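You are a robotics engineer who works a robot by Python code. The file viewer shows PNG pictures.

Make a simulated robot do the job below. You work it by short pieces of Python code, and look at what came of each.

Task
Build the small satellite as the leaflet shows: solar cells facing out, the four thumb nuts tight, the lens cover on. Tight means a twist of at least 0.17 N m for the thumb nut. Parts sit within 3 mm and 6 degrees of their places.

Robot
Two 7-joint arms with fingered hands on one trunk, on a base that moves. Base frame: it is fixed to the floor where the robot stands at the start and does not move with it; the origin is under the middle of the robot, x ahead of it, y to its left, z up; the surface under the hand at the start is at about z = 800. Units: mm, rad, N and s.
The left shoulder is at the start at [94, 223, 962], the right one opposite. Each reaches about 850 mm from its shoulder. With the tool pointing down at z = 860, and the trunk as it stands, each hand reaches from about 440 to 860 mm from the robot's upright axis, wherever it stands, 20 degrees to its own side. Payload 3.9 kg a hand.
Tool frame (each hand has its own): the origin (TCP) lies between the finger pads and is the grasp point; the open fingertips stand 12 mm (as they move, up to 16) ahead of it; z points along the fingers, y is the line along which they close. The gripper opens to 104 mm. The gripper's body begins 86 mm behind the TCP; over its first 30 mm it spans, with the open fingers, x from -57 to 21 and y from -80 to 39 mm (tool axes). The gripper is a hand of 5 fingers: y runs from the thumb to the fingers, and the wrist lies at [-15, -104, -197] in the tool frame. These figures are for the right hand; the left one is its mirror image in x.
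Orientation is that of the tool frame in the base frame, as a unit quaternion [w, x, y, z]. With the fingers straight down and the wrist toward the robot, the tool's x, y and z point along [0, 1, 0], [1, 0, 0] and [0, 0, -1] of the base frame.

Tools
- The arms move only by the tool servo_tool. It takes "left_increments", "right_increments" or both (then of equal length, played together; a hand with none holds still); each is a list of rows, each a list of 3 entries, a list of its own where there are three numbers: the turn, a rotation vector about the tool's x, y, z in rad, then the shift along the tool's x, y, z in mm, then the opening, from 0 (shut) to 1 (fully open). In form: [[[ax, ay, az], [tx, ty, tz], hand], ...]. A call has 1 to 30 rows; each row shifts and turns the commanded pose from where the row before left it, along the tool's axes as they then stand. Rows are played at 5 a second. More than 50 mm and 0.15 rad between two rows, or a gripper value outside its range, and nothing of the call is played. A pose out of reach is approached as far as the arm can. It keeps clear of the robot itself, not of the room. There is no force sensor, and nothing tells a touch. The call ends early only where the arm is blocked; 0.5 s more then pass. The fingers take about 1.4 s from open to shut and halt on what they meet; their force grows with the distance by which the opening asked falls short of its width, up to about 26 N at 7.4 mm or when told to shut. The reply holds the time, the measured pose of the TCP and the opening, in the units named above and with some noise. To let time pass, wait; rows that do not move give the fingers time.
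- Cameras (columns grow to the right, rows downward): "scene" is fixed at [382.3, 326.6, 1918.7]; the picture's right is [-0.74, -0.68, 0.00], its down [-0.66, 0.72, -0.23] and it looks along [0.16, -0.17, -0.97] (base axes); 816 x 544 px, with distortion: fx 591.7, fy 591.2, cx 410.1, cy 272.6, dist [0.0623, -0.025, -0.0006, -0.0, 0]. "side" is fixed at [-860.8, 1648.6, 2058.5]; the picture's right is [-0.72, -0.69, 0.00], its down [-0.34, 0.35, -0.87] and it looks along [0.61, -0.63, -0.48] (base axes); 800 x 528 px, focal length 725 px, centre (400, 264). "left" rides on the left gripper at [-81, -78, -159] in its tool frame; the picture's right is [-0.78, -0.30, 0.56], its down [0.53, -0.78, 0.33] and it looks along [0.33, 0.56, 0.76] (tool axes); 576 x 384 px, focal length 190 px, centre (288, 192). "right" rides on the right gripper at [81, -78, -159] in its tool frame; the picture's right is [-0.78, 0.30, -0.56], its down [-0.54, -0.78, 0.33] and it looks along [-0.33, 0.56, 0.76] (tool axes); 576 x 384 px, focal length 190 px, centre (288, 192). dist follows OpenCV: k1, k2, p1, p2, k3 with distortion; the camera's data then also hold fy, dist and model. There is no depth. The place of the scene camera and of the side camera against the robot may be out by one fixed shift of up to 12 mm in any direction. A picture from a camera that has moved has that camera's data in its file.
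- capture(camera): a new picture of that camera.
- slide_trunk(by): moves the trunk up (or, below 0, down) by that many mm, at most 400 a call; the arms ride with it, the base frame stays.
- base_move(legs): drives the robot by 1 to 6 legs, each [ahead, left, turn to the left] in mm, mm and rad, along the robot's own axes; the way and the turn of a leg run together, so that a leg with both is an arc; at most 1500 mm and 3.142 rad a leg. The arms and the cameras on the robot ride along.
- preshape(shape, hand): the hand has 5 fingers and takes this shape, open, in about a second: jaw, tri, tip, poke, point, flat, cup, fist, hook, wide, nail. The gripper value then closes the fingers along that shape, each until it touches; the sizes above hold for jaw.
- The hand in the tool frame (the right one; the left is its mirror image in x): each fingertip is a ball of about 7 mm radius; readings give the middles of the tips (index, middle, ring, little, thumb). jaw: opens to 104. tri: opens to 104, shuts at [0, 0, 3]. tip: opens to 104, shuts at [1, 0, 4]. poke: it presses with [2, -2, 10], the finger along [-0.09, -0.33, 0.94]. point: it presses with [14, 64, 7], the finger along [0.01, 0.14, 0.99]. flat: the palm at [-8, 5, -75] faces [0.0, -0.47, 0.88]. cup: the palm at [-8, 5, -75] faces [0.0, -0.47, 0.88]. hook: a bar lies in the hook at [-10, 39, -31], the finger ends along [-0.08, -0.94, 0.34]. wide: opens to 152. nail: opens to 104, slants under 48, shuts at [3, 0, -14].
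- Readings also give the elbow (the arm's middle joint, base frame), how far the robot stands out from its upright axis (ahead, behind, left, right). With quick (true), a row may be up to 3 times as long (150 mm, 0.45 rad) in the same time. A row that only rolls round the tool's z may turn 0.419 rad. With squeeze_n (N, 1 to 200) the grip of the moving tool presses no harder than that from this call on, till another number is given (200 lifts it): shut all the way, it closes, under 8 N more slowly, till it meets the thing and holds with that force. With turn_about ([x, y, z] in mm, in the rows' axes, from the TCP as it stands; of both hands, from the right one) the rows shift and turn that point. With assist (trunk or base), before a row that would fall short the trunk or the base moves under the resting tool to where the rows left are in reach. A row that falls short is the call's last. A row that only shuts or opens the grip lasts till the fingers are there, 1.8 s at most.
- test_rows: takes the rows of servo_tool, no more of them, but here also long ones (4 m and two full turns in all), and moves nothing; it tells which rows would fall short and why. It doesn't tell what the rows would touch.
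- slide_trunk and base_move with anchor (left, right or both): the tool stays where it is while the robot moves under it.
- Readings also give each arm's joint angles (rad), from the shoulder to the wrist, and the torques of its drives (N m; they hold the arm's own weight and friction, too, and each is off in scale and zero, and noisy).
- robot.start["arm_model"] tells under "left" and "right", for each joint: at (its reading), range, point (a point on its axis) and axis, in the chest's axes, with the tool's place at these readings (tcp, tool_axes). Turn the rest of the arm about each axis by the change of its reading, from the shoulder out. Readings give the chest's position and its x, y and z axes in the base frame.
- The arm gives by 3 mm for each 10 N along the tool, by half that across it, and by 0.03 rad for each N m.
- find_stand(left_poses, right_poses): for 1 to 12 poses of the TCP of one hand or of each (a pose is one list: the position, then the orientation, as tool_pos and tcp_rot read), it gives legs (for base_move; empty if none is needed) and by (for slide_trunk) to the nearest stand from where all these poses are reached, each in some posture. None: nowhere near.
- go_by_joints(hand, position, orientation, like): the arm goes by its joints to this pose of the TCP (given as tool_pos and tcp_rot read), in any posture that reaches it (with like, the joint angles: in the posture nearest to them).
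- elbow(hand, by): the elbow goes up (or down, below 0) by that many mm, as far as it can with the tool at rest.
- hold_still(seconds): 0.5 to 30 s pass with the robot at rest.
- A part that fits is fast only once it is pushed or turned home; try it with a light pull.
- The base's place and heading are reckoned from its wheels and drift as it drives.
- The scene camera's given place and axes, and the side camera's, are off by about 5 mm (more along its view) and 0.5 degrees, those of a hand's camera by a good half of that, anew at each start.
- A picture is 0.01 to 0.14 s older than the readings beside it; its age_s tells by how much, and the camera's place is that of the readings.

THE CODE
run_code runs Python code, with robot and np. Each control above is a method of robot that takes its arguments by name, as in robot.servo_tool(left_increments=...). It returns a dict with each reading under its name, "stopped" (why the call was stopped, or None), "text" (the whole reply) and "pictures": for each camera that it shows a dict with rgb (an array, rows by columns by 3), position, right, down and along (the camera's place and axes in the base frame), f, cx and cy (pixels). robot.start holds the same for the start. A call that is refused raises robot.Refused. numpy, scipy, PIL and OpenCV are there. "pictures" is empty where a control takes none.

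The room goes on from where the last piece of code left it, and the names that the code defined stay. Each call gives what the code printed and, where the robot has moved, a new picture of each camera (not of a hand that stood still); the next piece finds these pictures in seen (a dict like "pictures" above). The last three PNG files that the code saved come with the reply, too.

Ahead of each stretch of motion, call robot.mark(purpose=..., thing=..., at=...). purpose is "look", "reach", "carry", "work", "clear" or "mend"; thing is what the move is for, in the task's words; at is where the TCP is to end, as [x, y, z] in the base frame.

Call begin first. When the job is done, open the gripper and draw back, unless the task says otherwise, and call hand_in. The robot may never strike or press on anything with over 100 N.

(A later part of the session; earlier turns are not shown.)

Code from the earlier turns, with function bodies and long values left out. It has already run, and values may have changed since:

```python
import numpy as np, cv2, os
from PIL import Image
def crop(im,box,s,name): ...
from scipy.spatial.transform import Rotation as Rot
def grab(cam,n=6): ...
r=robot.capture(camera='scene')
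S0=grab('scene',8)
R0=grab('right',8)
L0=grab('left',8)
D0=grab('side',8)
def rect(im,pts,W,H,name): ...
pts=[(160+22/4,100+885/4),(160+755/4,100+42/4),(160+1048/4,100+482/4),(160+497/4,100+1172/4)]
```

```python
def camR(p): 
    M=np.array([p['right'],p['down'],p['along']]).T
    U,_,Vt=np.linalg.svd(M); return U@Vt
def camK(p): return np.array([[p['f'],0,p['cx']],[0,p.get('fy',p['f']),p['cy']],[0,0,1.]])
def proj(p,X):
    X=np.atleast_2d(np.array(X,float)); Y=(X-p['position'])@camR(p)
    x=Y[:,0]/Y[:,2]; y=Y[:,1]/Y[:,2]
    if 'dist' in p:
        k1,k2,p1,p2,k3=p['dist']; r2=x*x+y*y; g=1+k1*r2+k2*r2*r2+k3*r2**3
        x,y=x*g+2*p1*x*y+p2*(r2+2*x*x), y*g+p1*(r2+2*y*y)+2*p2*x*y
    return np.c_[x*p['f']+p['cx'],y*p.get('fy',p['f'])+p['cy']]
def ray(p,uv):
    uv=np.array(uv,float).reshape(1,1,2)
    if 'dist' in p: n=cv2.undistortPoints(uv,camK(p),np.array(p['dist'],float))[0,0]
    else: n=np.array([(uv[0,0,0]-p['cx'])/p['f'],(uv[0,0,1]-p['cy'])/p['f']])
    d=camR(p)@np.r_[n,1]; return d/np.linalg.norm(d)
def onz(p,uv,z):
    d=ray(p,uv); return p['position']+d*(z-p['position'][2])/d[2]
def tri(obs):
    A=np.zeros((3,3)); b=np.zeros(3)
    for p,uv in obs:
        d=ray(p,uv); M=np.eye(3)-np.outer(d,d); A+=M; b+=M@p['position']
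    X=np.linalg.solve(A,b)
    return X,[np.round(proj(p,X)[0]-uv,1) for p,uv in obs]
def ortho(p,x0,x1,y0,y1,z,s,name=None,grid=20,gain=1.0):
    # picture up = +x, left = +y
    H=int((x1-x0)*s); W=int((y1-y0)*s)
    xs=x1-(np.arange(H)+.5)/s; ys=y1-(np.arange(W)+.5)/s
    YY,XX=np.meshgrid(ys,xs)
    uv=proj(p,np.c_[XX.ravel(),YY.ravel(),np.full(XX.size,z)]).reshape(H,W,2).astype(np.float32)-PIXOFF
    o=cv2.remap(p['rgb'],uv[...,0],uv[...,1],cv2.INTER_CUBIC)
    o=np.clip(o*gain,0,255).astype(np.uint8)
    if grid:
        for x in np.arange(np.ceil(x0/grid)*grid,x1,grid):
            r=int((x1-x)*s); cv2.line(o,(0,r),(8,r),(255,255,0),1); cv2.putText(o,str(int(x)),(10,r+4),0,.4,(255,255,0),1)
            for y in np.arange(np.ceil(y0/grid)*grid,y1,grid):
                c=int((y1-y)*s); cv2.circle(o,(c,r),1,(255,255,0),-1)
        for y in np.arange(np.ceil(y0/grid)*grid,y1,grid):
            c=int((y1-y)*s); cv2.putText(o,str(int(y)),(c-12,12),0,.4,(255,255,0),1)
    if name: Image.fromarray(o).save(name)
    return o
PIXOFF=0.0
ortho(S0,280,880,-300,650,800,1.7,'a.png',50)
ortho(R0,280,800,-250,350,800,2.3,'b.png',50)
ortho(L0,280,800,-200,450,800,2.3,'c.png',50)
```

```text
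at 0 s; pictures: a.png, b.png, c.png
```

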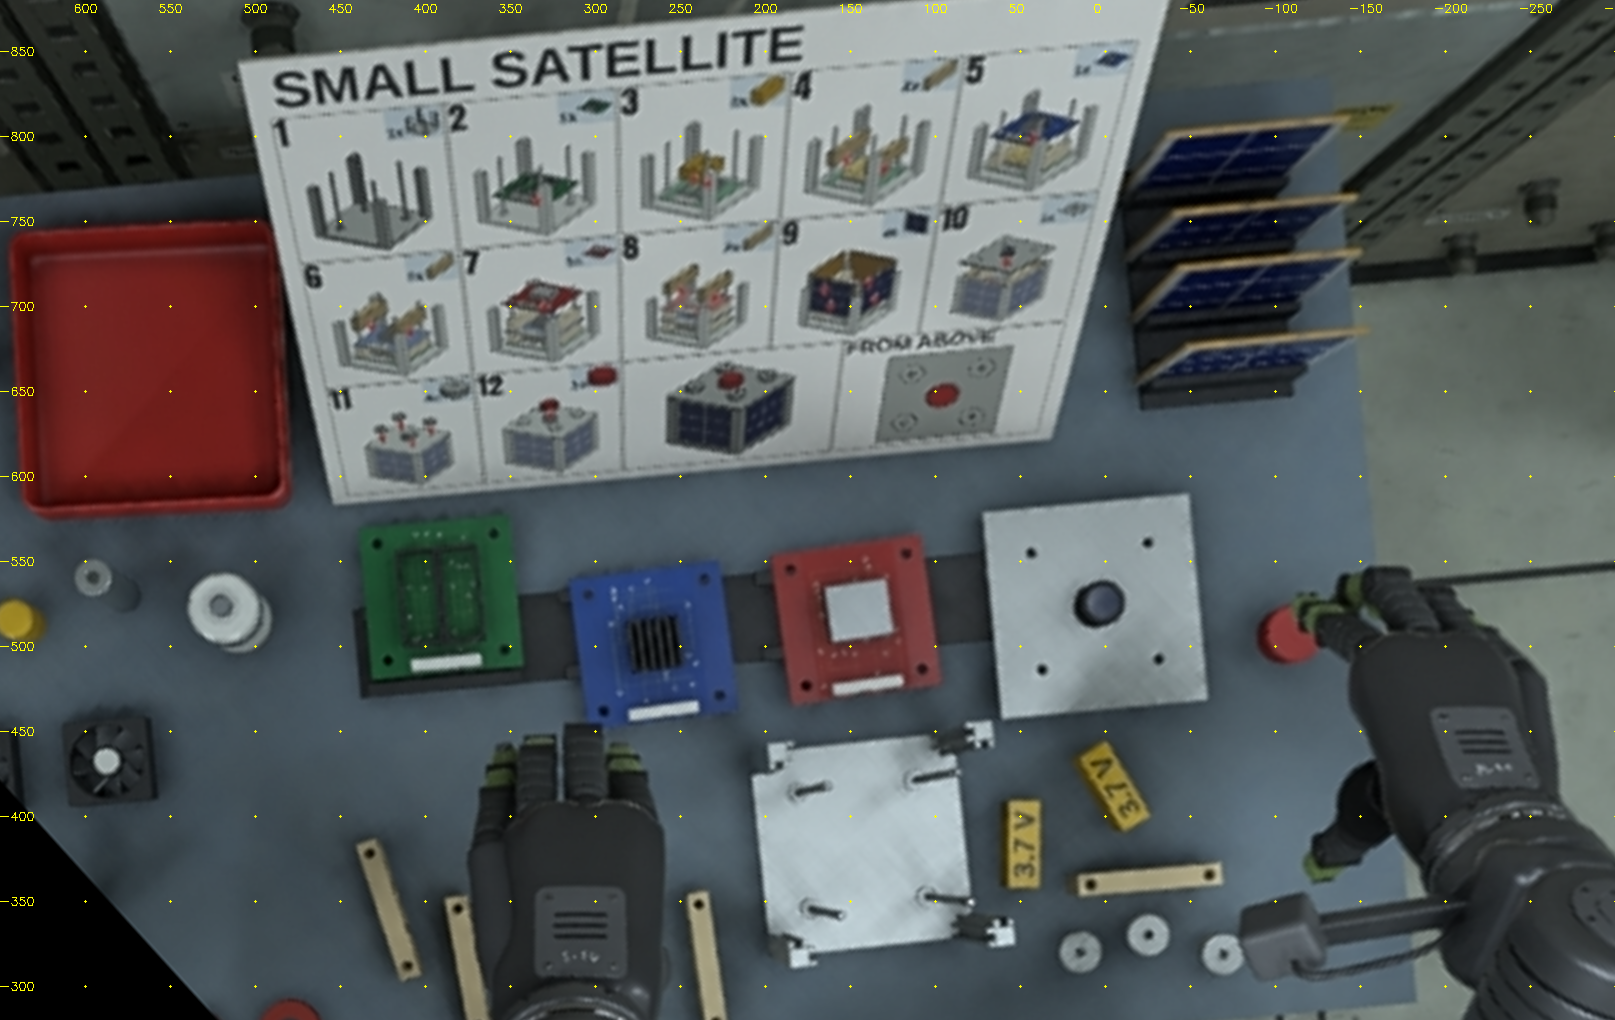

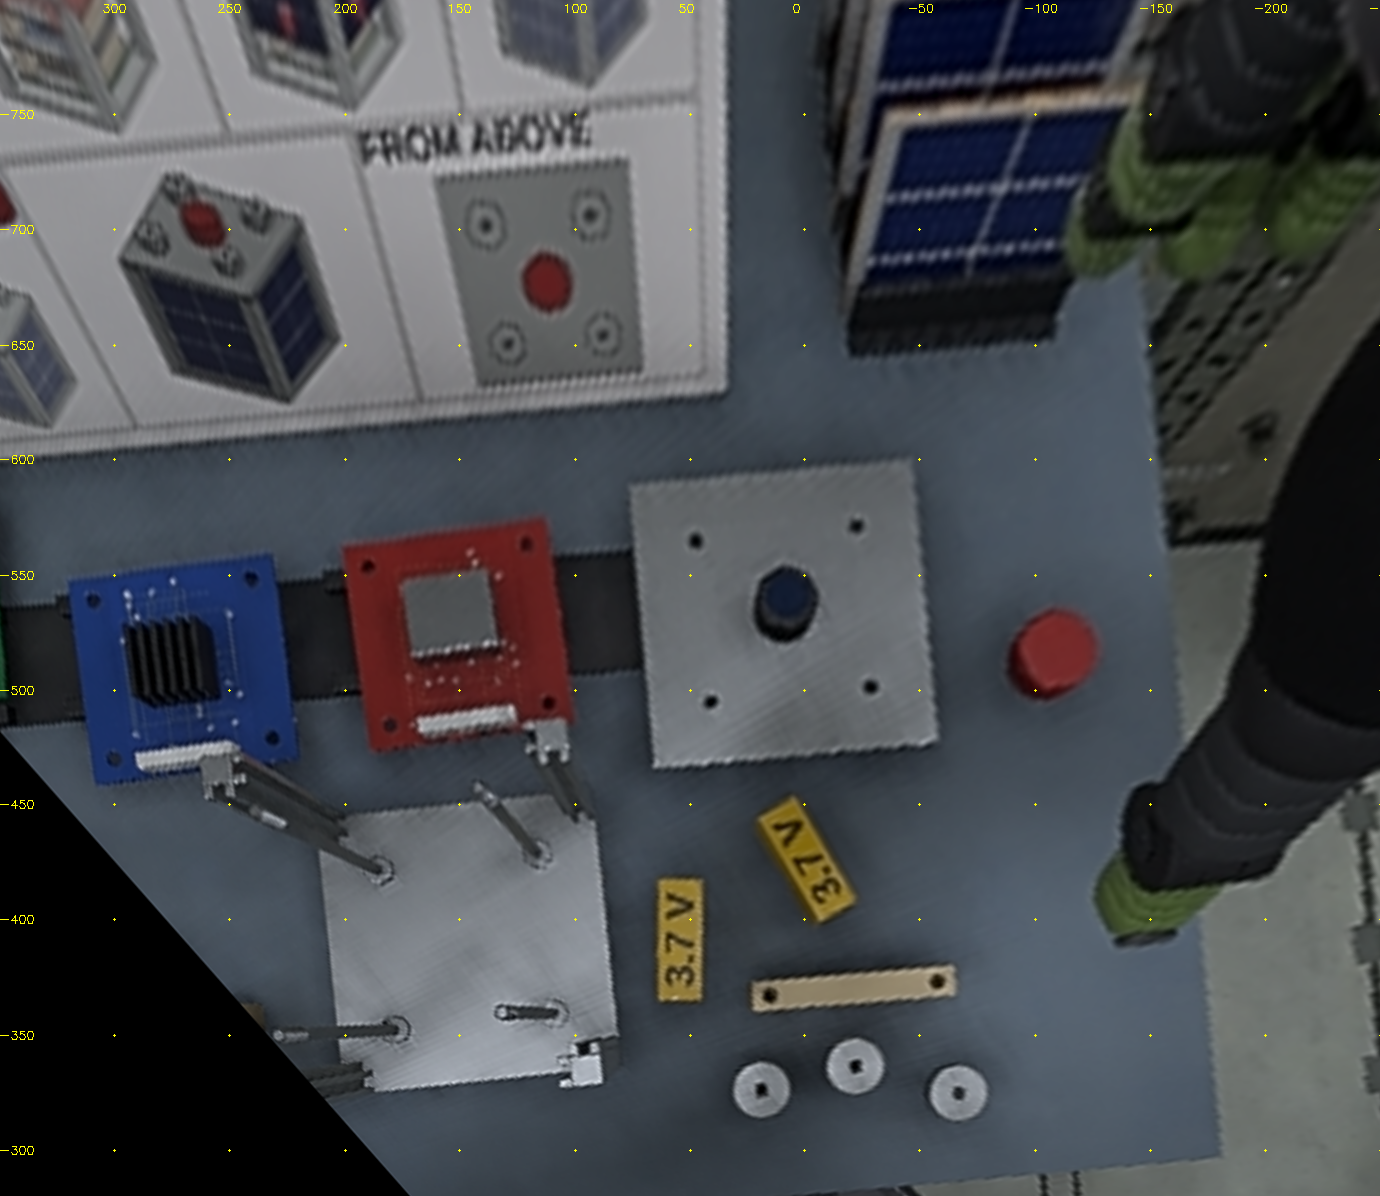

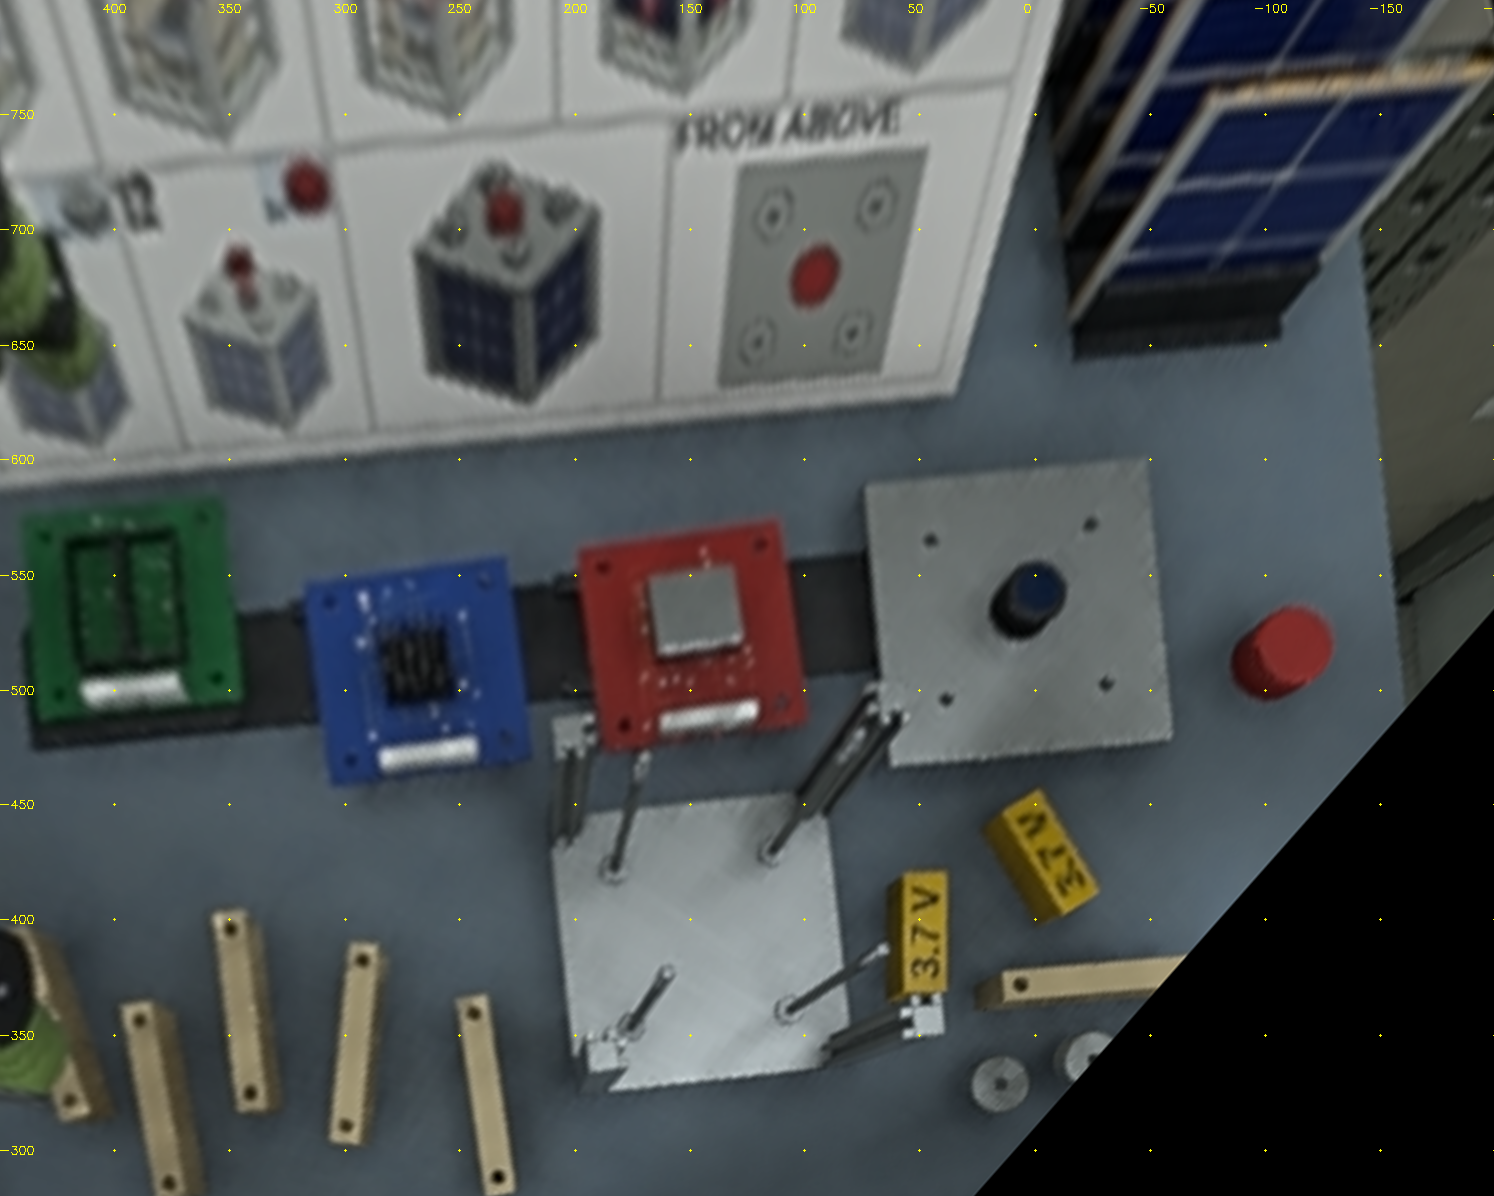

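```python
PIXOFF=0.5
def gray(p): 
    if 'g' not in p: p['g']=(p['f32'] if 'f32' in p else p['rgb'].astype(np.float32)).mean(2)
    return p['g']
def blob(p,uv,r=3.0,dark=True,it=4,img=None):
    g=gray(p) if img is None else img
    u,v=np.array(uv,float)-0.5
    for _ in range(it):
        R=int(r+3); x0=int(round(u))-R; y0=int(round(v))-R
        sub=g[y0:y0+2*R+1,x0:x0+2*R+1]
        yy,xx=np.mgrid[y0:y0+2*R+1,x0:x0+2*R+1]
        d=np.hypot(xx-u,yy-v)
        ring=sub[(d>r-0.5)&(d<r+1.0)]; bg=np.median(ring)
        w=(bg-sub) if dark else (sub-bg)
        m=w[d<=r].max()
        w=np.clip(w-0.25*m,0,None)*np.clip(r+0.5-d,0,1)
        u=(w*xx).sum()/w.sum(); v=(w*yy).sum()/w.sum()
    return np.array([u,v])+0.5
def show(p,box,s,name,pts=None,lines=None,gain=1.0,ticks=10,gamma=1.0):
    x0,y0,x1,y1=[int(b) for b in box]
    H,W=p['rgb'].shape[:2]; x0=max(0,x0);y0=max(0,y0);x1=min(W,x1);y1=min(H,y1)
    src=p['f32'] if 'f32' in p else p['rgb'].astype(np.float32)
    c=cv2.resize(src[y0:y1,x0:x1],None,fx=s,fy=s,interpolation=cv2.INTER_CUBIC)
    c=np.clip(255*(np.clip(c*gain,0,255)/255)**gamma,0,255).astype(np.uint8).copy()
    if ticks:
        for u in range((x0//ticks+1)*ticks,x1,ticks):
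            X=int((u-x0)*s); cv2.line(c,(X,0),(X,6),(255,255,0),1); cv2.putText(c,str(u),(X-12,18),0,.4,(255,255,0),1)
        for v in range((y0//ticks+1)*ticks,y1,ticks):
            Y=int((v-y0)*s); cv2.line(c,(0,Y),(6,Y),(255,255,0),1); cv2.putText(c,str(v),(8,Y+4),0,.4,(255,255,0),1)
    f=lambda q:(int(round((q[0]-x0)*s*16-8)),int(round((q[1]-y0)*s*16-8)))
    if lines is not None:
        for L in lines:
            col=(0,255,255)
            if isinstance(L,tuple): L,col=L
            for a,b in zip(L[:-1],L[1:]):
                if np.abs(np.r_[a,b]).max()<5000: cv2.line(c,f(a),f(b),col,1,cv2.LINE_AA,4)
    if pts is not None:
        for q in pts:
            if np.abs(q).max()<5000: cv2.circle(c,f(q),32,(255,0,255),-1,cv2.LINE_AA,4)
    if name: Image.fromarray(c).save(name)
    return c
def oS(c,r): return proj(S0,[880-r/1.7,650-c/1.7,800])[0]+0.5
def oR(c,r): return proj(R0,[800-r/2.3,350-c/2.3,800])[0]+0.5
def oL(c,r): return proj(L0,[800-r/2.3,450-c/2.3,800])[0]+0.5
lab={
'top1':[(1031,553),(696,541),(931,540)],'top2':[(1148,542),(856,526),(1091,524)],'top3':[(1042,669),(711,701),(946,699)],'top4':[(1159,659),(871,687),(1106,684)],
'red1':[(790,569),(368,567),(603,567)],'red2':[(906,553),(527,544),(760,544)],'red3':[(806,685),(390,724),(624,724)],'red4':[(922,669),(549,703),None],
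'blu1':[(588,595),(93,601),(330,601)],'blu2':[(704,579),(251,579),(485,580)],'blu3':[(603,711),(114,758),(350,760)],'blu4':[(720,695),(273,737),(506,736)],
'grn1':[(377,544),None,(45,537)],'grn2':[(493,533),(0,0),(203,517)],'grn3':[(387,660),None,(59,694)],'grn4':[(504,650),(0,0),(217,678)],
'sp0a':[(1091,884),(769,995),(1020,985)],'sp0b':[(1210,875),(937,981),None],
'sp1a':[(698,904),None,(473,1013)],'sp1b':[(715,1022),None,(498,1177)],
'sp2a':[None,None,(362,960)],'sp2b':[None,None,(345,1126)],
'sp3a':[None,None,(230,929)],'sp3b':[None,None,(250,1093)],
'sp4a':[(457,908),None,(139,1020)],'sp4b':[(474,1025),None,(169,1183)],
'sp5a':[(369,853),None,None],'sp5b':[(407,966),None,(69,1100)],
'nut1':[(1080,952),(761,1090),(1000,1084)],'nut2':[(1148,935),(855,1066),None],'nut3':[(1223,954),(958,1093),None],
}
OB={}
for k,v in lab.items():
    OB[k]={}
    for c,p,f,q in zip('SRL',(S0,R0,L0),(oS,oR,oL),v):
        if q is None: continue
        if q==(0,0): uv={'grn2':(206/4,290/4),'grn4':(44/4,382/4)}[k]
        else: uv=f(*q)
        OB[k][c]=blob(p,uv,2.6 if c!='R' else 3.0)
CAM0={'S':S0,'R':R0,'L':L0}
for k,o in OB.items():
    if len(o)>1:
        X,e=tri([(CAM0[c],uv) for c,uv in o.items()]); print(k,X.round(1),list(o),e)
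show(S0,(420,280,540,395),11,'a.png',[o['S'] for o in OB.values() if 'S' in o])
show(R0,(0,130,190,300),8,'b.png',[o['R'] for o in OB.values() if 'R' in o],gain=1.3)
show(L0,(360,130,530,260),9,'c.png',[o['L'] for o in OB.values() if 'L' in o],gain=1.3)
```

```text
top1 [553.3  48.4 815.9] ['S', 'R', 'L'] [array([-1.3, -0.5]), array([-1.6,  0.4]), array([ 1.6, -1.2])]
top2 [559.3 -18.5 816.8] ['S', 'R', 'L'] [array([-1.5, -0.4]), array([-1.3,  0.4]), array([ 2.1, -1.4])]
top3 [486.4  42.  815.5] ['S', 'R', 'L'] [array([-1.6, -0.7]), array([-1.7,  0.6]), array([ 2. , -0.9])]
top4 [492.4 -24.8 816.3] ['S', 'R', 'L'] [array([-1.8, -0.5]), array([-1.3,  0.6]), array([ 2.5, -1.3])]
red1 [544.6 186.5 811.8] ['S', 'R', 'L'] [array([-0.9, -0.9]), array([-2. ,  0.5]), array([ 0.6, -0.6])]
red2 [553.2 119.6 813.5] ['S', 'R', 'L'] [array([-1.1, -0.7]), array([-1.8,  0.5]), array([ 1. , -0.9])]
red3 [477.5 177.4 811.6] ['S', 'R', 'L'] [array([-1.3, -1.1]), array([-2.5,  0.7]), array([ 0.9, -0.5])]
red4 [485.6 109.3 817.5] ['S', 'R'] [array([-0.3, -1.4]), array([-1.6,  0.5])]
blu1 [530.5 303.3 810.5] ['S', 'R', 'L'] [array([-0.9, -1.5]), array([-3. ,  0.5]), array([ 0.2, -0.2])]
blu2 [539.5 236.6 809.8] ['S', 'R', 'L'] [array([-1.1, -0.9]), array([-2.7,  0.8]), array([ 0.5, -0.8])]
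blu3 [462.9 294.4 811.2] ['S', 'R', 'L'] [array([-1.1, -1.6]), array([-3.4,  0.9]), array([ 0.2, -0.1])]
blu4 [472.2 227.6 811.2] ['S', 'R', 'L'] [array([-1.4, -1.3]), array([-3.1,  0.5]), array([ 1. , -0.3])]
grn1 [560.5 426.3 798.1] ['S', 'L'] [array([ 0.2, -1.4]), array([-0.4,  0.8])]
grn2 [566.3 358.1 809.5] ['S', 'R', 'L'] [array([-0.8, -1.6]), array([-3.2,  0.3]), array([ 0.2, -0.2])]
grn3 [490.3 419.9 809.7] ['S', 'L'] [array([-0. , -0.9]), array([-0.2,  0.5])]
grn4 [498.8 351.9 809.3] ['S', 'R', 'L'] [array([-1. , -1.6]), array([-3.8,  0.7]), array([ 0.1, -0.2])]
sp0a [363.5  17.6 827.3] ['S', 'R', 'L'] [array([-2.4, -1.1]), array([-1.4,  1.5]), array([3.2, 0. ])]
sp0b [367.3 -31.4 891.1] ['S', 'R'] [array([-0.2, -1.4]), array([-1.8,  1. ])]
sp1a [348.9 242.1 852.6] ['S', 'L'] [array([ 0.1, -0.7]), array([-0.3,  0.6])]
sp1b [285.4 233.1 865.6] ['S', 'L'] [array([-0.2, -1.5]), array([-0.2,  1.7])]
sp4a [347.5 377.8 831.7] ['S', 'L'] [array([-0.5, -1.5]), array([-0.1,  1.4])]
sp4b [281.5 366.2 830.2] ['S', 'L'] [array([-1. , -1.7]), array([0.3, 2. ])]
sp5b [315.3 406.9 829.6] ['S', 'L'] [array([-0.8, -1.6]), array([0.1, 1.7])]
nut1 [324.1  19.2 812.2] ['S', 'R', 'L'] [array([-2.5, -1.3]), array([-1.3,  1.8]), array([3.1, 0.8])]
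nut2 [333.1 -20.3 816.1] ['S', 'R'] [array([-1.6, -1.2]), array([-1.2,  2.6])]
nut3 [317.8 -82.2 759.7] ['S', 'R'] [array([-1.7, -0.3]), array([0. , 2.1])]
at 0 s; pictures: a.png, b.png, c.png
```

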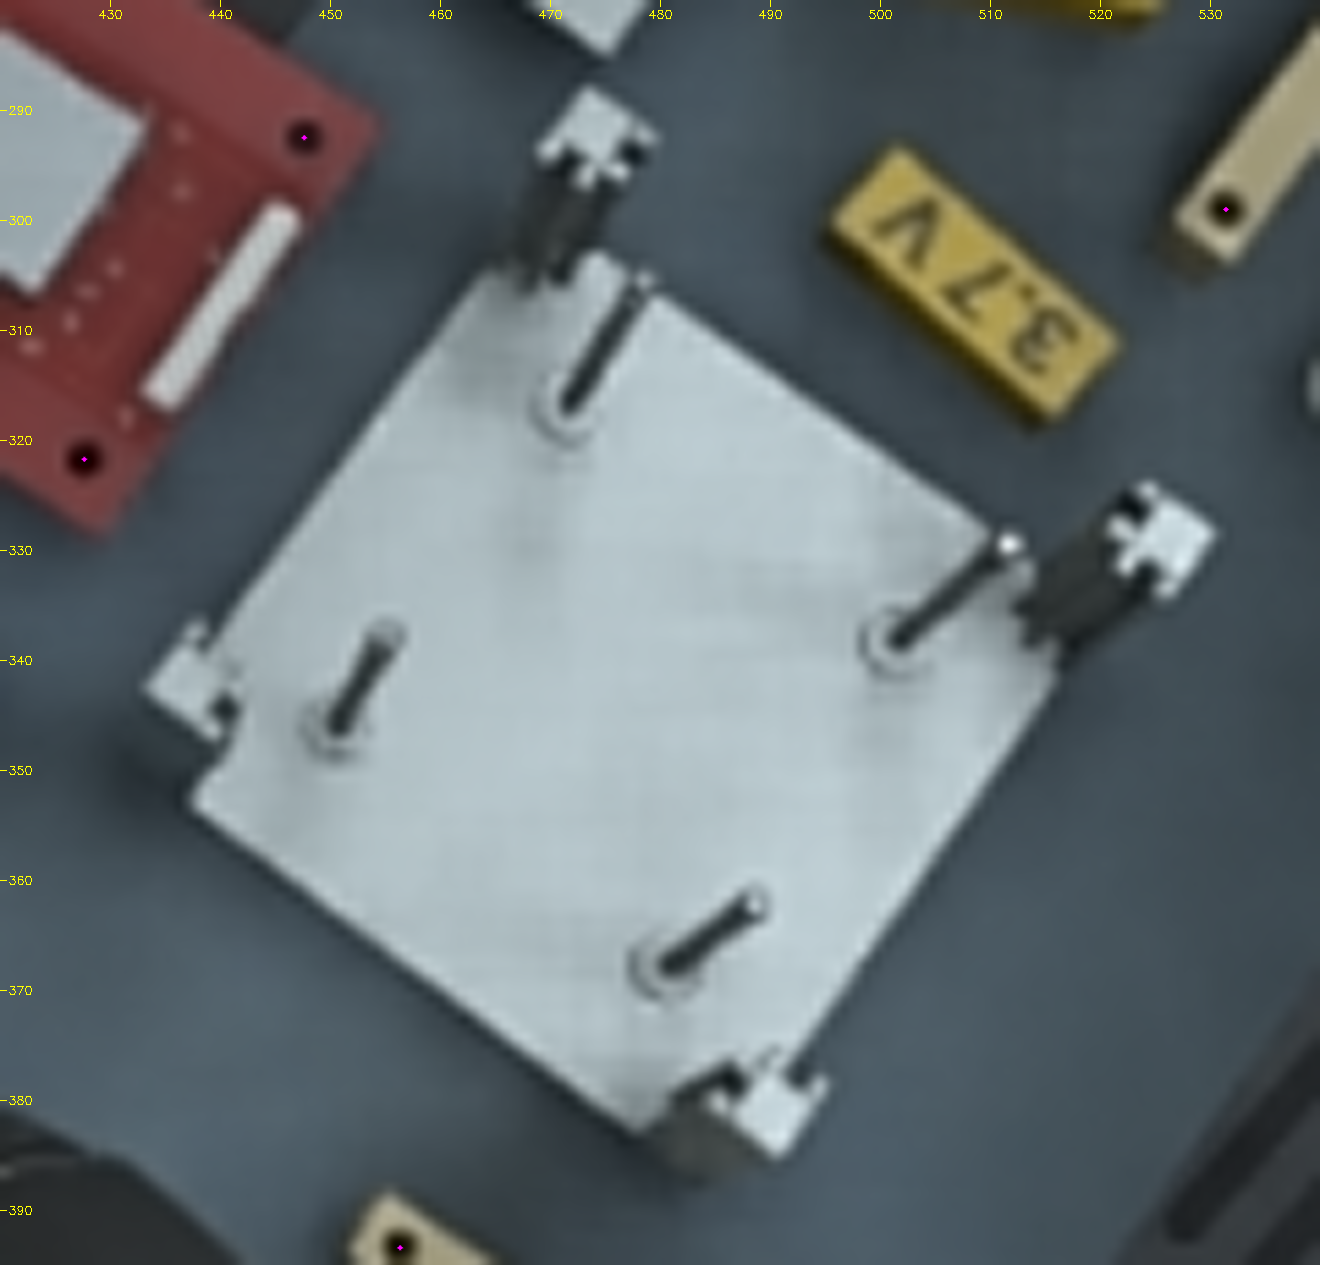

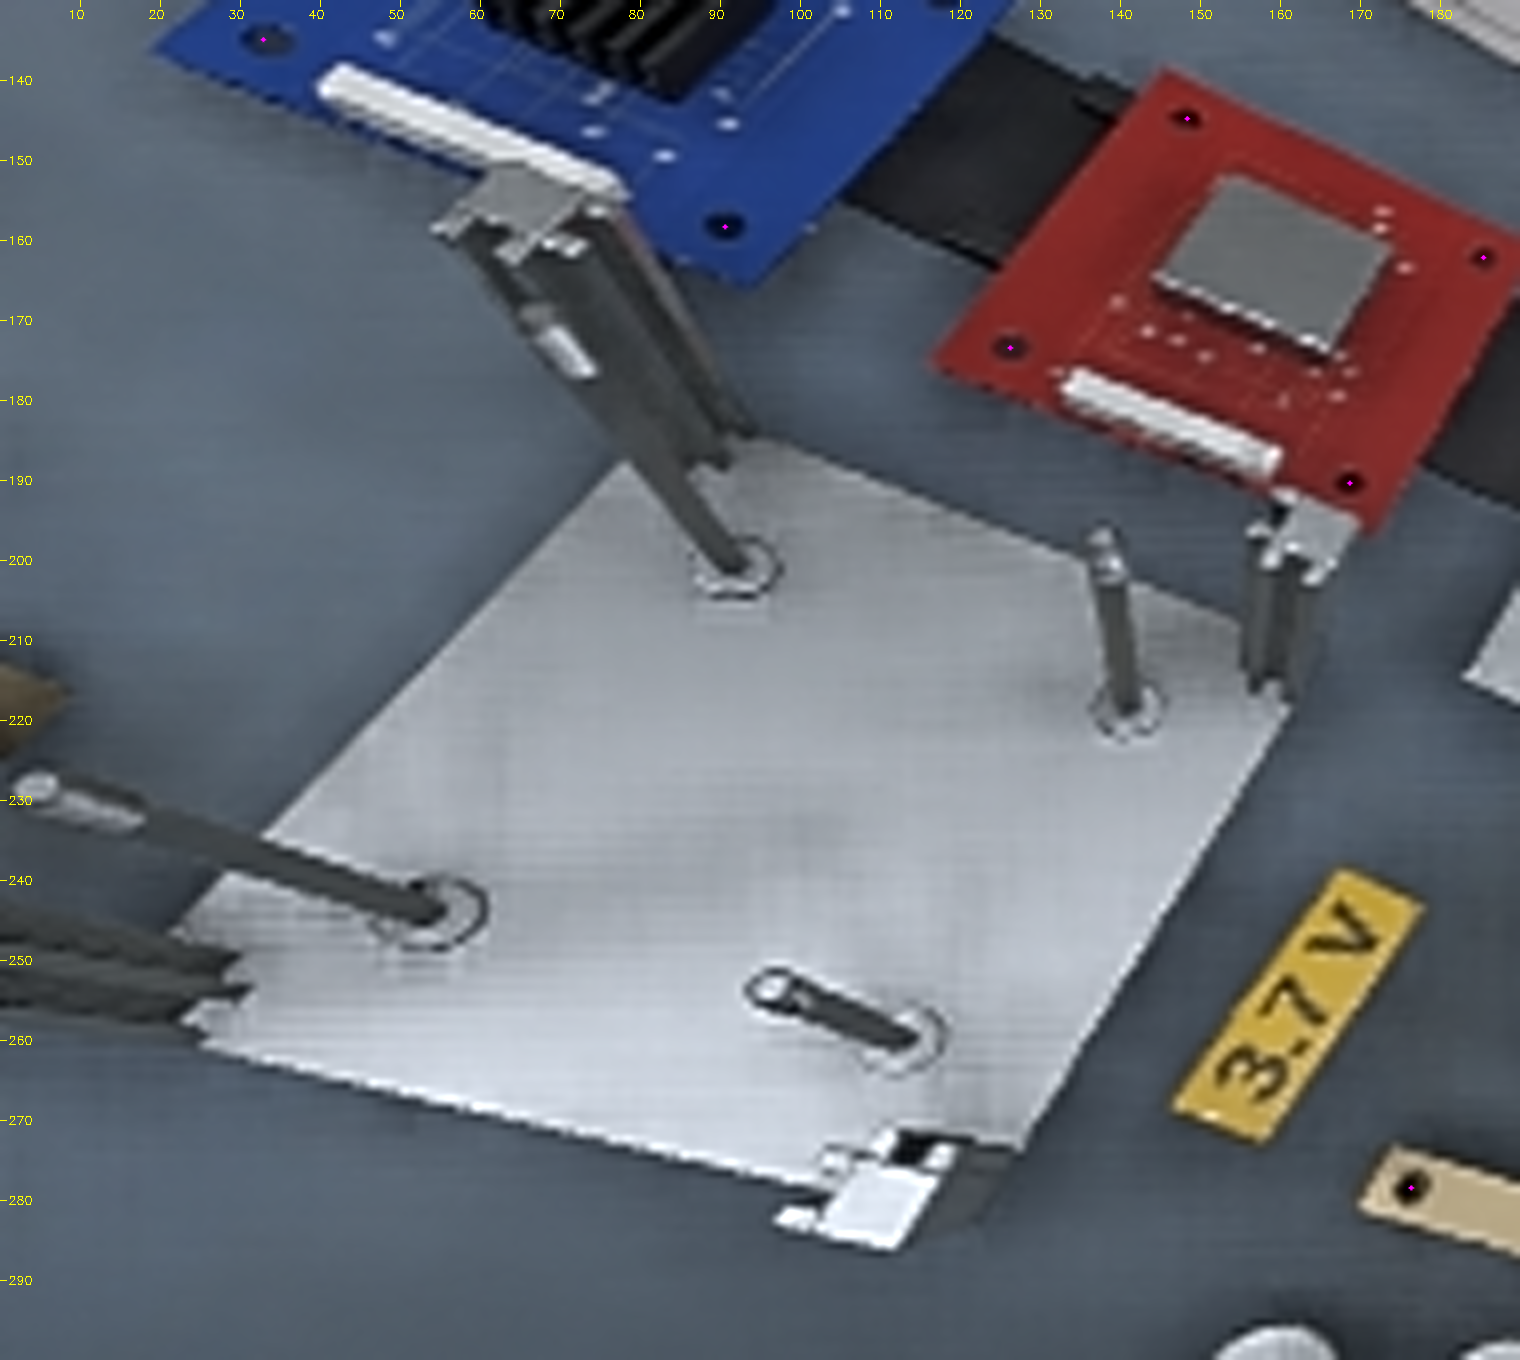

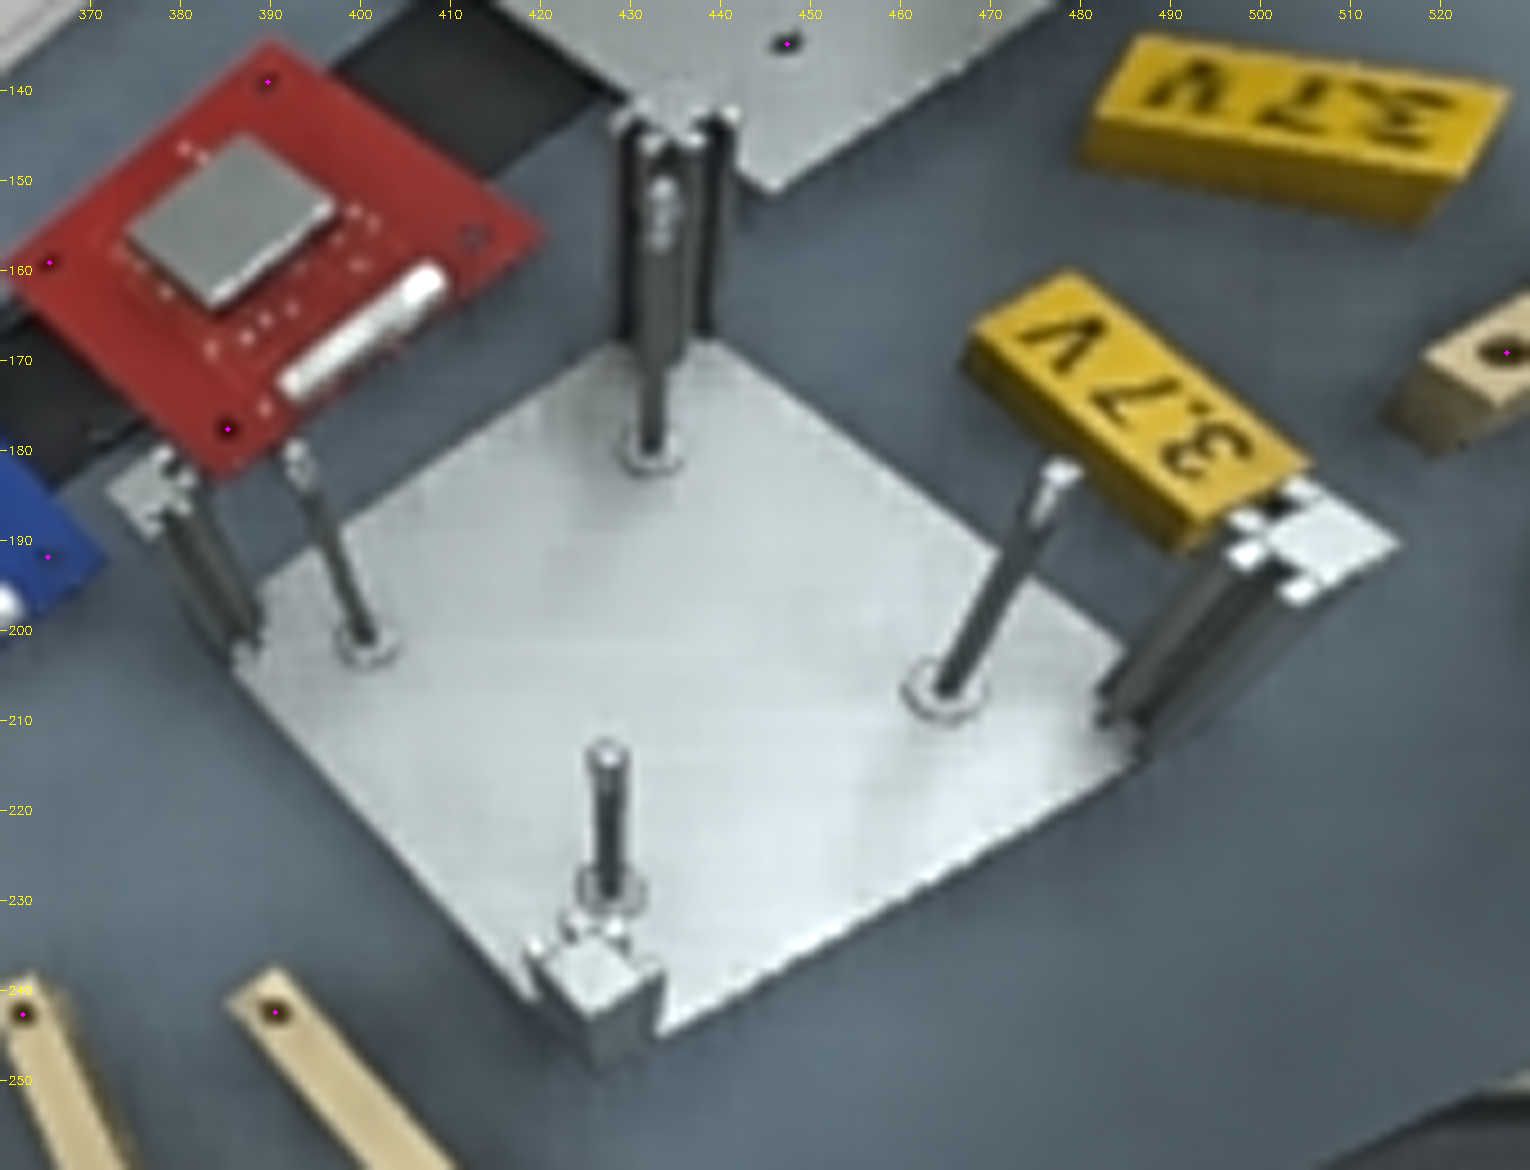

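```python
from scipy.optimize import least_squares
fS=lambda c,r:np.array([420+c/11,280+r/11]); fR=lambda c,r:np.array([c/8,130+r/8]); fL=lambda c,r:np.array([360+c/9,130+r/9])
more={'tFR':[(643,283),(1102,541),(663,186)],'bFR':[(570,410),(1128,708),(652,452)],
'tNR':[(1009,543),(772,990),(1062,470)],'bNR':[(896,642),(902,1038),(945,688)],
'tFL':[(385,636),(538,318),(295,450)],'bFL':[(337,730),(735,566),(367,640)],
'tNL':[(754,905),(37,787),(607,757)],'bNL':[(668,966),(432,912),(610,890)],
'pFR':[(589,86),(1358,518),None],'pNR':[(1217,534),(895,1250),(1403,543)],'pFL':[(143,687),(509,160),(105,490)],'pNL':[(779,1160),None,(594,1010)]}
for k,v in more.items():
    OB[k]={c:f(*q) for c,f,q in zip('SRL',(fS,fR,fL),v) if q is not None}
# table-level points from the ortho views
for k,v in {'rackL':[(1141,410),(850,358),(1073,361)],'rackR':[(1294,396),(1055,338),(1281,339)],'tabC':[(1417,1001),(1222,1156),None],'leafR':[(1052,438),(726,392),(957,393)]}.items():
    OB[k]={c:f(*q)-0.0 for c,f,q in zip('SRL',(oS,oR,oL),v) if q is not None}
def adj(p,d):
    q=dict(p); R=Rot.from_rotvec(d[3:]).as_matrix()@camR(p)
    q['position']=p['position']+d[:3]; q['right'],q['down'],q['along']=R.T; return q
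keys=[k for k in OB if len(OB[k])>1]
X0=np.array([tri([(CAM0[c],uv) for c,uv in OB[k].items()])[0] for k in keys])
def res(x):
    cams={c:adj(CAM0[c],x[6*i:6*i+6]) for i,c in enumerate('SRL')}
    X=x[18:].reshape(-1,3); r=[]
    for k,Xk in zip(keys,X):
        for c,uv in OB[k].items(): r+=list((proj(cams[c],Xk)[0]-uv)/0.25)
    r+=list(x[0:3]/9)+list(x[3:6]/0.009)+list(x[6:9]/2)+list(x[9:12]/0.005)+list(x[12:15]/2)+list(x[15:18]/0.005)
    D=dict(zip(keys,X))
    for g in (['top1','top2','top3','top4'],['red1','red2','red3','red4','blu1','blu2','blu3','blu4','grn1','grn2','grn3','grn4'],['sp0a','sp0b','sp1a','sp1b','sp4a','sp4b','sp5b'],['nut1','nut2','nut3'],['tFR','tFL','tNR','tNL'],['bFR','bFL','bNR','bNL'],['pFR','pFL','pNR','pNL'],['rackL','rackR','tabC']):
        z=np.array([D[k][2] for k in g]); r+=list((z-z.mean())/0.3)
    for s in ('FR','FL','NR','NL'): r+=list((D['t'+s]-D['b'+s])[:2]/0.3)
    return np.array(r)
sol=least_squares(res,np.r_[np.zeros(18),X0.ravel()],loss='soft_l1',x_scale=np.r_[np.tile([1,1,1,.002,.002,.002],3),np.ones(X0.size)])
print(sol.cost); print(sol.x[:18].reshape(3,6).round(4))
W0=dict(zip(keys,sol.x[18:].reshape(-1,3)))
CA={c:adj(CAM0[c],sol.x[6*i:6*i+6]) for i,c in enumerate('SRL')}
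for k in keys: print(k,W0[k].round(1),[(c,(proj(CA[c],W0[k])[0]-uv).round(1).tolist()) for c,uv in OB[k].items()])
for a,b in [('top1','top2'),('top1','top3'),('red1','red2'),('red1','red3'),('tFL','tFR'),('tFL','tNL'),('tNR','tNL'),('tNR','tFR'),('pFL','pFR'),('pFL','pNL'),('sp0a','sp0b'),('sp1a','sp1b')]:
    d=W0[a]-W0[b]; print(a,b,np.linalg.norm(d).round(2),np.degrees(np.arctan2(d[1],d[0])).round(2))
```

```text
31.283184590092933
[[ 4.2976e+00  7.5278e+00 -2.6214e+00 -4.4000e-03 -3.0000e-03 -0.0000e+00]
 [ 8.7910e-01  4.3730e-01 -1.3997e+00  2.7000e-03  2.2000e-03  1.6000e-03]
 [-1.1489e+00 -7.6240e-01  1.6465e+00  5.2000e-03 -3.5000e-03 -3.1000e-03]]
top1 [559.8  48.1 806.7] [('S', [-0.0, -0.0]), ('R', [-0.1, 0.0]), ('L', [0.0, -0.0])]
top2 [566.  -20.2 806.7] [('S', [-0.1, -0.1]), ('R', [-0.1, -0.0]), ('L', [0.1, 0.1])]
top3 [491.5  41.6 806.7] [('S', [0.0, -0.0]), ('R', [-0.1, -0.1]), ('L', [0.1, -0.1])]
top4 [497.7 -26.5 806.7] [('S', [-0.0, -0.0]), ('R', [-0.0, 0.0]), ('L', [-0.0, -0.0])]
red1 [550.5 188.5 804.4] [('S', [0.1, 0.1]), ('R', [0.1, -0.0]), ('L', [-0.1, 0.0])]
red2 [559.7 120.5 804.4] [('S', [-0.0, -0.0]), ('R', [0.1, 0.1]), ('L', [-0.1, 0.1])]
red3 [482.3 179.3 804.3] [('S', [0.1, 0.0]), ('R', [-0.0, -0.0]), ('L', [-0.0, -0.1])]
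red4 [492.  111.2 804.3] [('S', [0.1, 0.0]), ('R', [0.0, -0.1])]
blu1 [535.7 306.8 804.4] [('S', [-0.0, -0.1]), ('R', [0.0, 0.0]), ('L', [-0.0, 0.2])]
blu2 [545.  238.9 804.3] [('S', [-0.0, -0.0]), ('R', [-0.1, 0.1]), ('L', [-0.1, -0.6])]
blu3 [467.3 298.1 804.5] [('S', [-0.1, 0.2]), ('R', [0.2, 0.2]), ('L', [-0.2, 0.2])]
blu4 [476.8 229.9 804.3] [('S', [-0.1, -0.0]), ('R', [-0.1, -0.1]), ('L', [0.5, -0.1])]
grn1 [565.2 429.9 804.3] [('S', [0.1, -0.1]), ('L', [-2.0, 0.1])]
grn2 [571.6 361.8 804.4] [('S', [-0.0, -0.2]), ('R', [-0.1, -0.1]), ('L', [0.2, 0.2])]
grn3 [497.  423.8 804.3] [('S', [0.1, 0.0]), ('L', [-0.1, -0.1])]
grn4 [503.4 355.6 804.4] [('S', [-0.0, -0.0]), ('R', [-0.0, 0.0]), ('L', [0.0, -0.0])]
sp0a [366.3  18.2 822.6] [('S', [-0.0, 0.1]), ('R', [-0.0, -0.0]), ('L', [0.1, -0.1])]
sp0b [372.  -50.4 822.7] [('S', [0.0, -0.1]), ('R', [-0.1, -0.0])]
sp1a [355.1 243.8 822.7] [('S', [-0.1, -0.0]), ('L', [0.0, 0.0])]
sp1b [287.5 234.  822.7] [('S', [-0.1, -0.0]), ('L', [0.1, 0.0])]
sp4a [352.5 382.1 822.6] [('S', [0.0, 0.0]), ('L', [-0.0, -0.1])]
sp4b [285.4 370.1 822.7] [('S', [0.0, 0.1]), ('L', [0.0, -0.1])]
sp5b [319.7 411.1 822.7] [('S', [-0.0, 0.1]), ('L', [0.1, -0.1])]
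nut1 [326.6  20.2 809.2] [('S', [0.0, -0.0]), ('R', [-0.0, 0.0]), ('L', [-0.0, 0.0])]
nut2 [336.7 -19.6 809.2] [('S', [0.1, 0.1]), ('R', [0.0, -0.0])]
nut3 [325.4 -63.3 809.2] [('S', [0.0, 0.0]), ('R', [-0.0, -0.0])]
tFR [427.1 116.  919.2] [('S', [0.0, 0.0]), ('R', [0.0, -0.1]), ('L', [0.1, 0.2])]
bFR [427.  116.1 805. ] [('S', [-0.1, -0.3]), ('R', [-0.1, 0.1]), ('L', [0.0, -0.2])]
tNR [359.1 108.9 919.2] [('S', [-0.0, 0.1]), ('R', [0.1, -0.3]), ('L', [0.1, 0.1])]
bNR [359.2 109.  805.1] [('S', [0.0, 0.0]), ('R', [0.1, 0.1]), ('L', [-0.0, 0.2])]
tFL [420.1 184.2 919.1] [('S', [0.1, -0.0]), ('R', [-0.0, -0.1]), ('L', [0.0, 0.0])]
bFL [420.1 184.2 805. ] [('S', [-0.0, -0.5]), ('R', [-0.1, 0.1]), ('L', [-0.1, 0.0])]
tNL [352.  177.3 919.1] [('S', [-0.1, 0.0]), ('R', [-0.0, 0.1]), ('L', [0.1, -0.3])]
bNL [352.1 177.1 805. ] [('S', [-0.1, 0.1]), ('R', [-0.0, 0.0]), ('L', [0.0, -0.0])]
pFR [455.7  93.1 896.5] [('S', [-0.3, 0.1]), ('R', [0.1, 0.2])]
pNR [335.8  80.2 896.4] [('S', [-0.1, -0.2]), ('R', [-0.1, 0.2]), ('L', [-0.0, -0.1])]
pFL [443.1 212.8 896.3] [('S', [0.1, 0.3]), ('R', [0.0, -0.0]), ('L', [-0.1, -0.2])]
pNL [323.4 199.6 896.4] [('S', [0.2, -0.5]), ('L', [-0.2, 0.2])]
rackL [645.9 -19.5 795.5] [('S', [-0.0, 0.1]), ('R', [-0.0, -0.1]), ('L', [0.1, -0.2])]
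rackR [ 654.4 -110.1  795.6] [('S', [-0.0, -0.0]), ('R', [0.2, 0.1]), ('L', [-0.0, 0.1])]
tabC [ 297.  -182.6  795.6] [('S', [0.1, 0.0]), ('R', [-0.0, -0.1])]
leafR [628.2  34.2 800.3] [('S', [0.1, 0.1]), ('R', [0.3, 0.0]), ('L', [-0.2, 0.1])]
top1 top2 68.57 95.23
top1 top3 68.56 5.38
red1 red2 68.64 97.76
red1 red3 68.8 7.75
tFL tFR 68.48 95.89
tFL tNL 68.4 5.79
tNR tNL 68.7 -84.09
tNR tFR 68.38 -174.02
pFL pFR 120.36 96.04
pFL pNL 120.41 6.3
sp0a sp0b 68.8 94.74
sp1a sp1b 68.31 8.21
at 0 s; pictures: none, as the robot has not moved
```

```python
for i in range(4):
    r=robot.capture(camera='right'); p=r['pictures']['right']; print(list(r.keys()),p['position'],p['right'],p['along'],p['age_s'])
print(robot.start['right_tool_pos'],robot.start['right_tcp_rot'])
print([m for m in dir(robot) if not m.startswith('_')])
show(R0,(240,140,576,384),4,'a.png',gain=2.0,ticks=20,gamma=0.8)
show(D0,(385,150,570,270),8,'b.png',gain=1.8,gamma=0.8)
show(S0,(360,360,580,544),6,'c.png',gain=1.6,ticks=20,gamma=0.9)
```

```text
['stopped', 'text', 'taken', 'pictures'] [ 357.7   54.4 1201.2] [ 0.295  -0.7759  0.5576] [ 0.5542 -0.3365 -0.7614] 0.096
['stopped', 'text', 'taken', 'pictures'] [ 357.7   54.4 1201.2] [ 0.295  -0.7759  0.5576] [ 0.5542 -0.3365 -0.7614] 0.096
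['stopped', 'text', 'taken', 'pictures'] [ 357.7   54.4 1201.2] [ 0.295  -0.7759  0.5576] [ 0.5542 -0.3365 -0.7614] 0.096
['stopped', 'text', 'taken', 'pictures'] [ 357.7   54.4 1201.2] [ 0.295  -0.7759  0.5576] [ 0.5542 -0.3365 -0.7614] 0.096
[436.5, -27.3, 1041.9] [0.0, 0.708, 0.707, -0.001]
['Refused', 'start']
at 0 s; pictures: a.png, b.png, c.png
```

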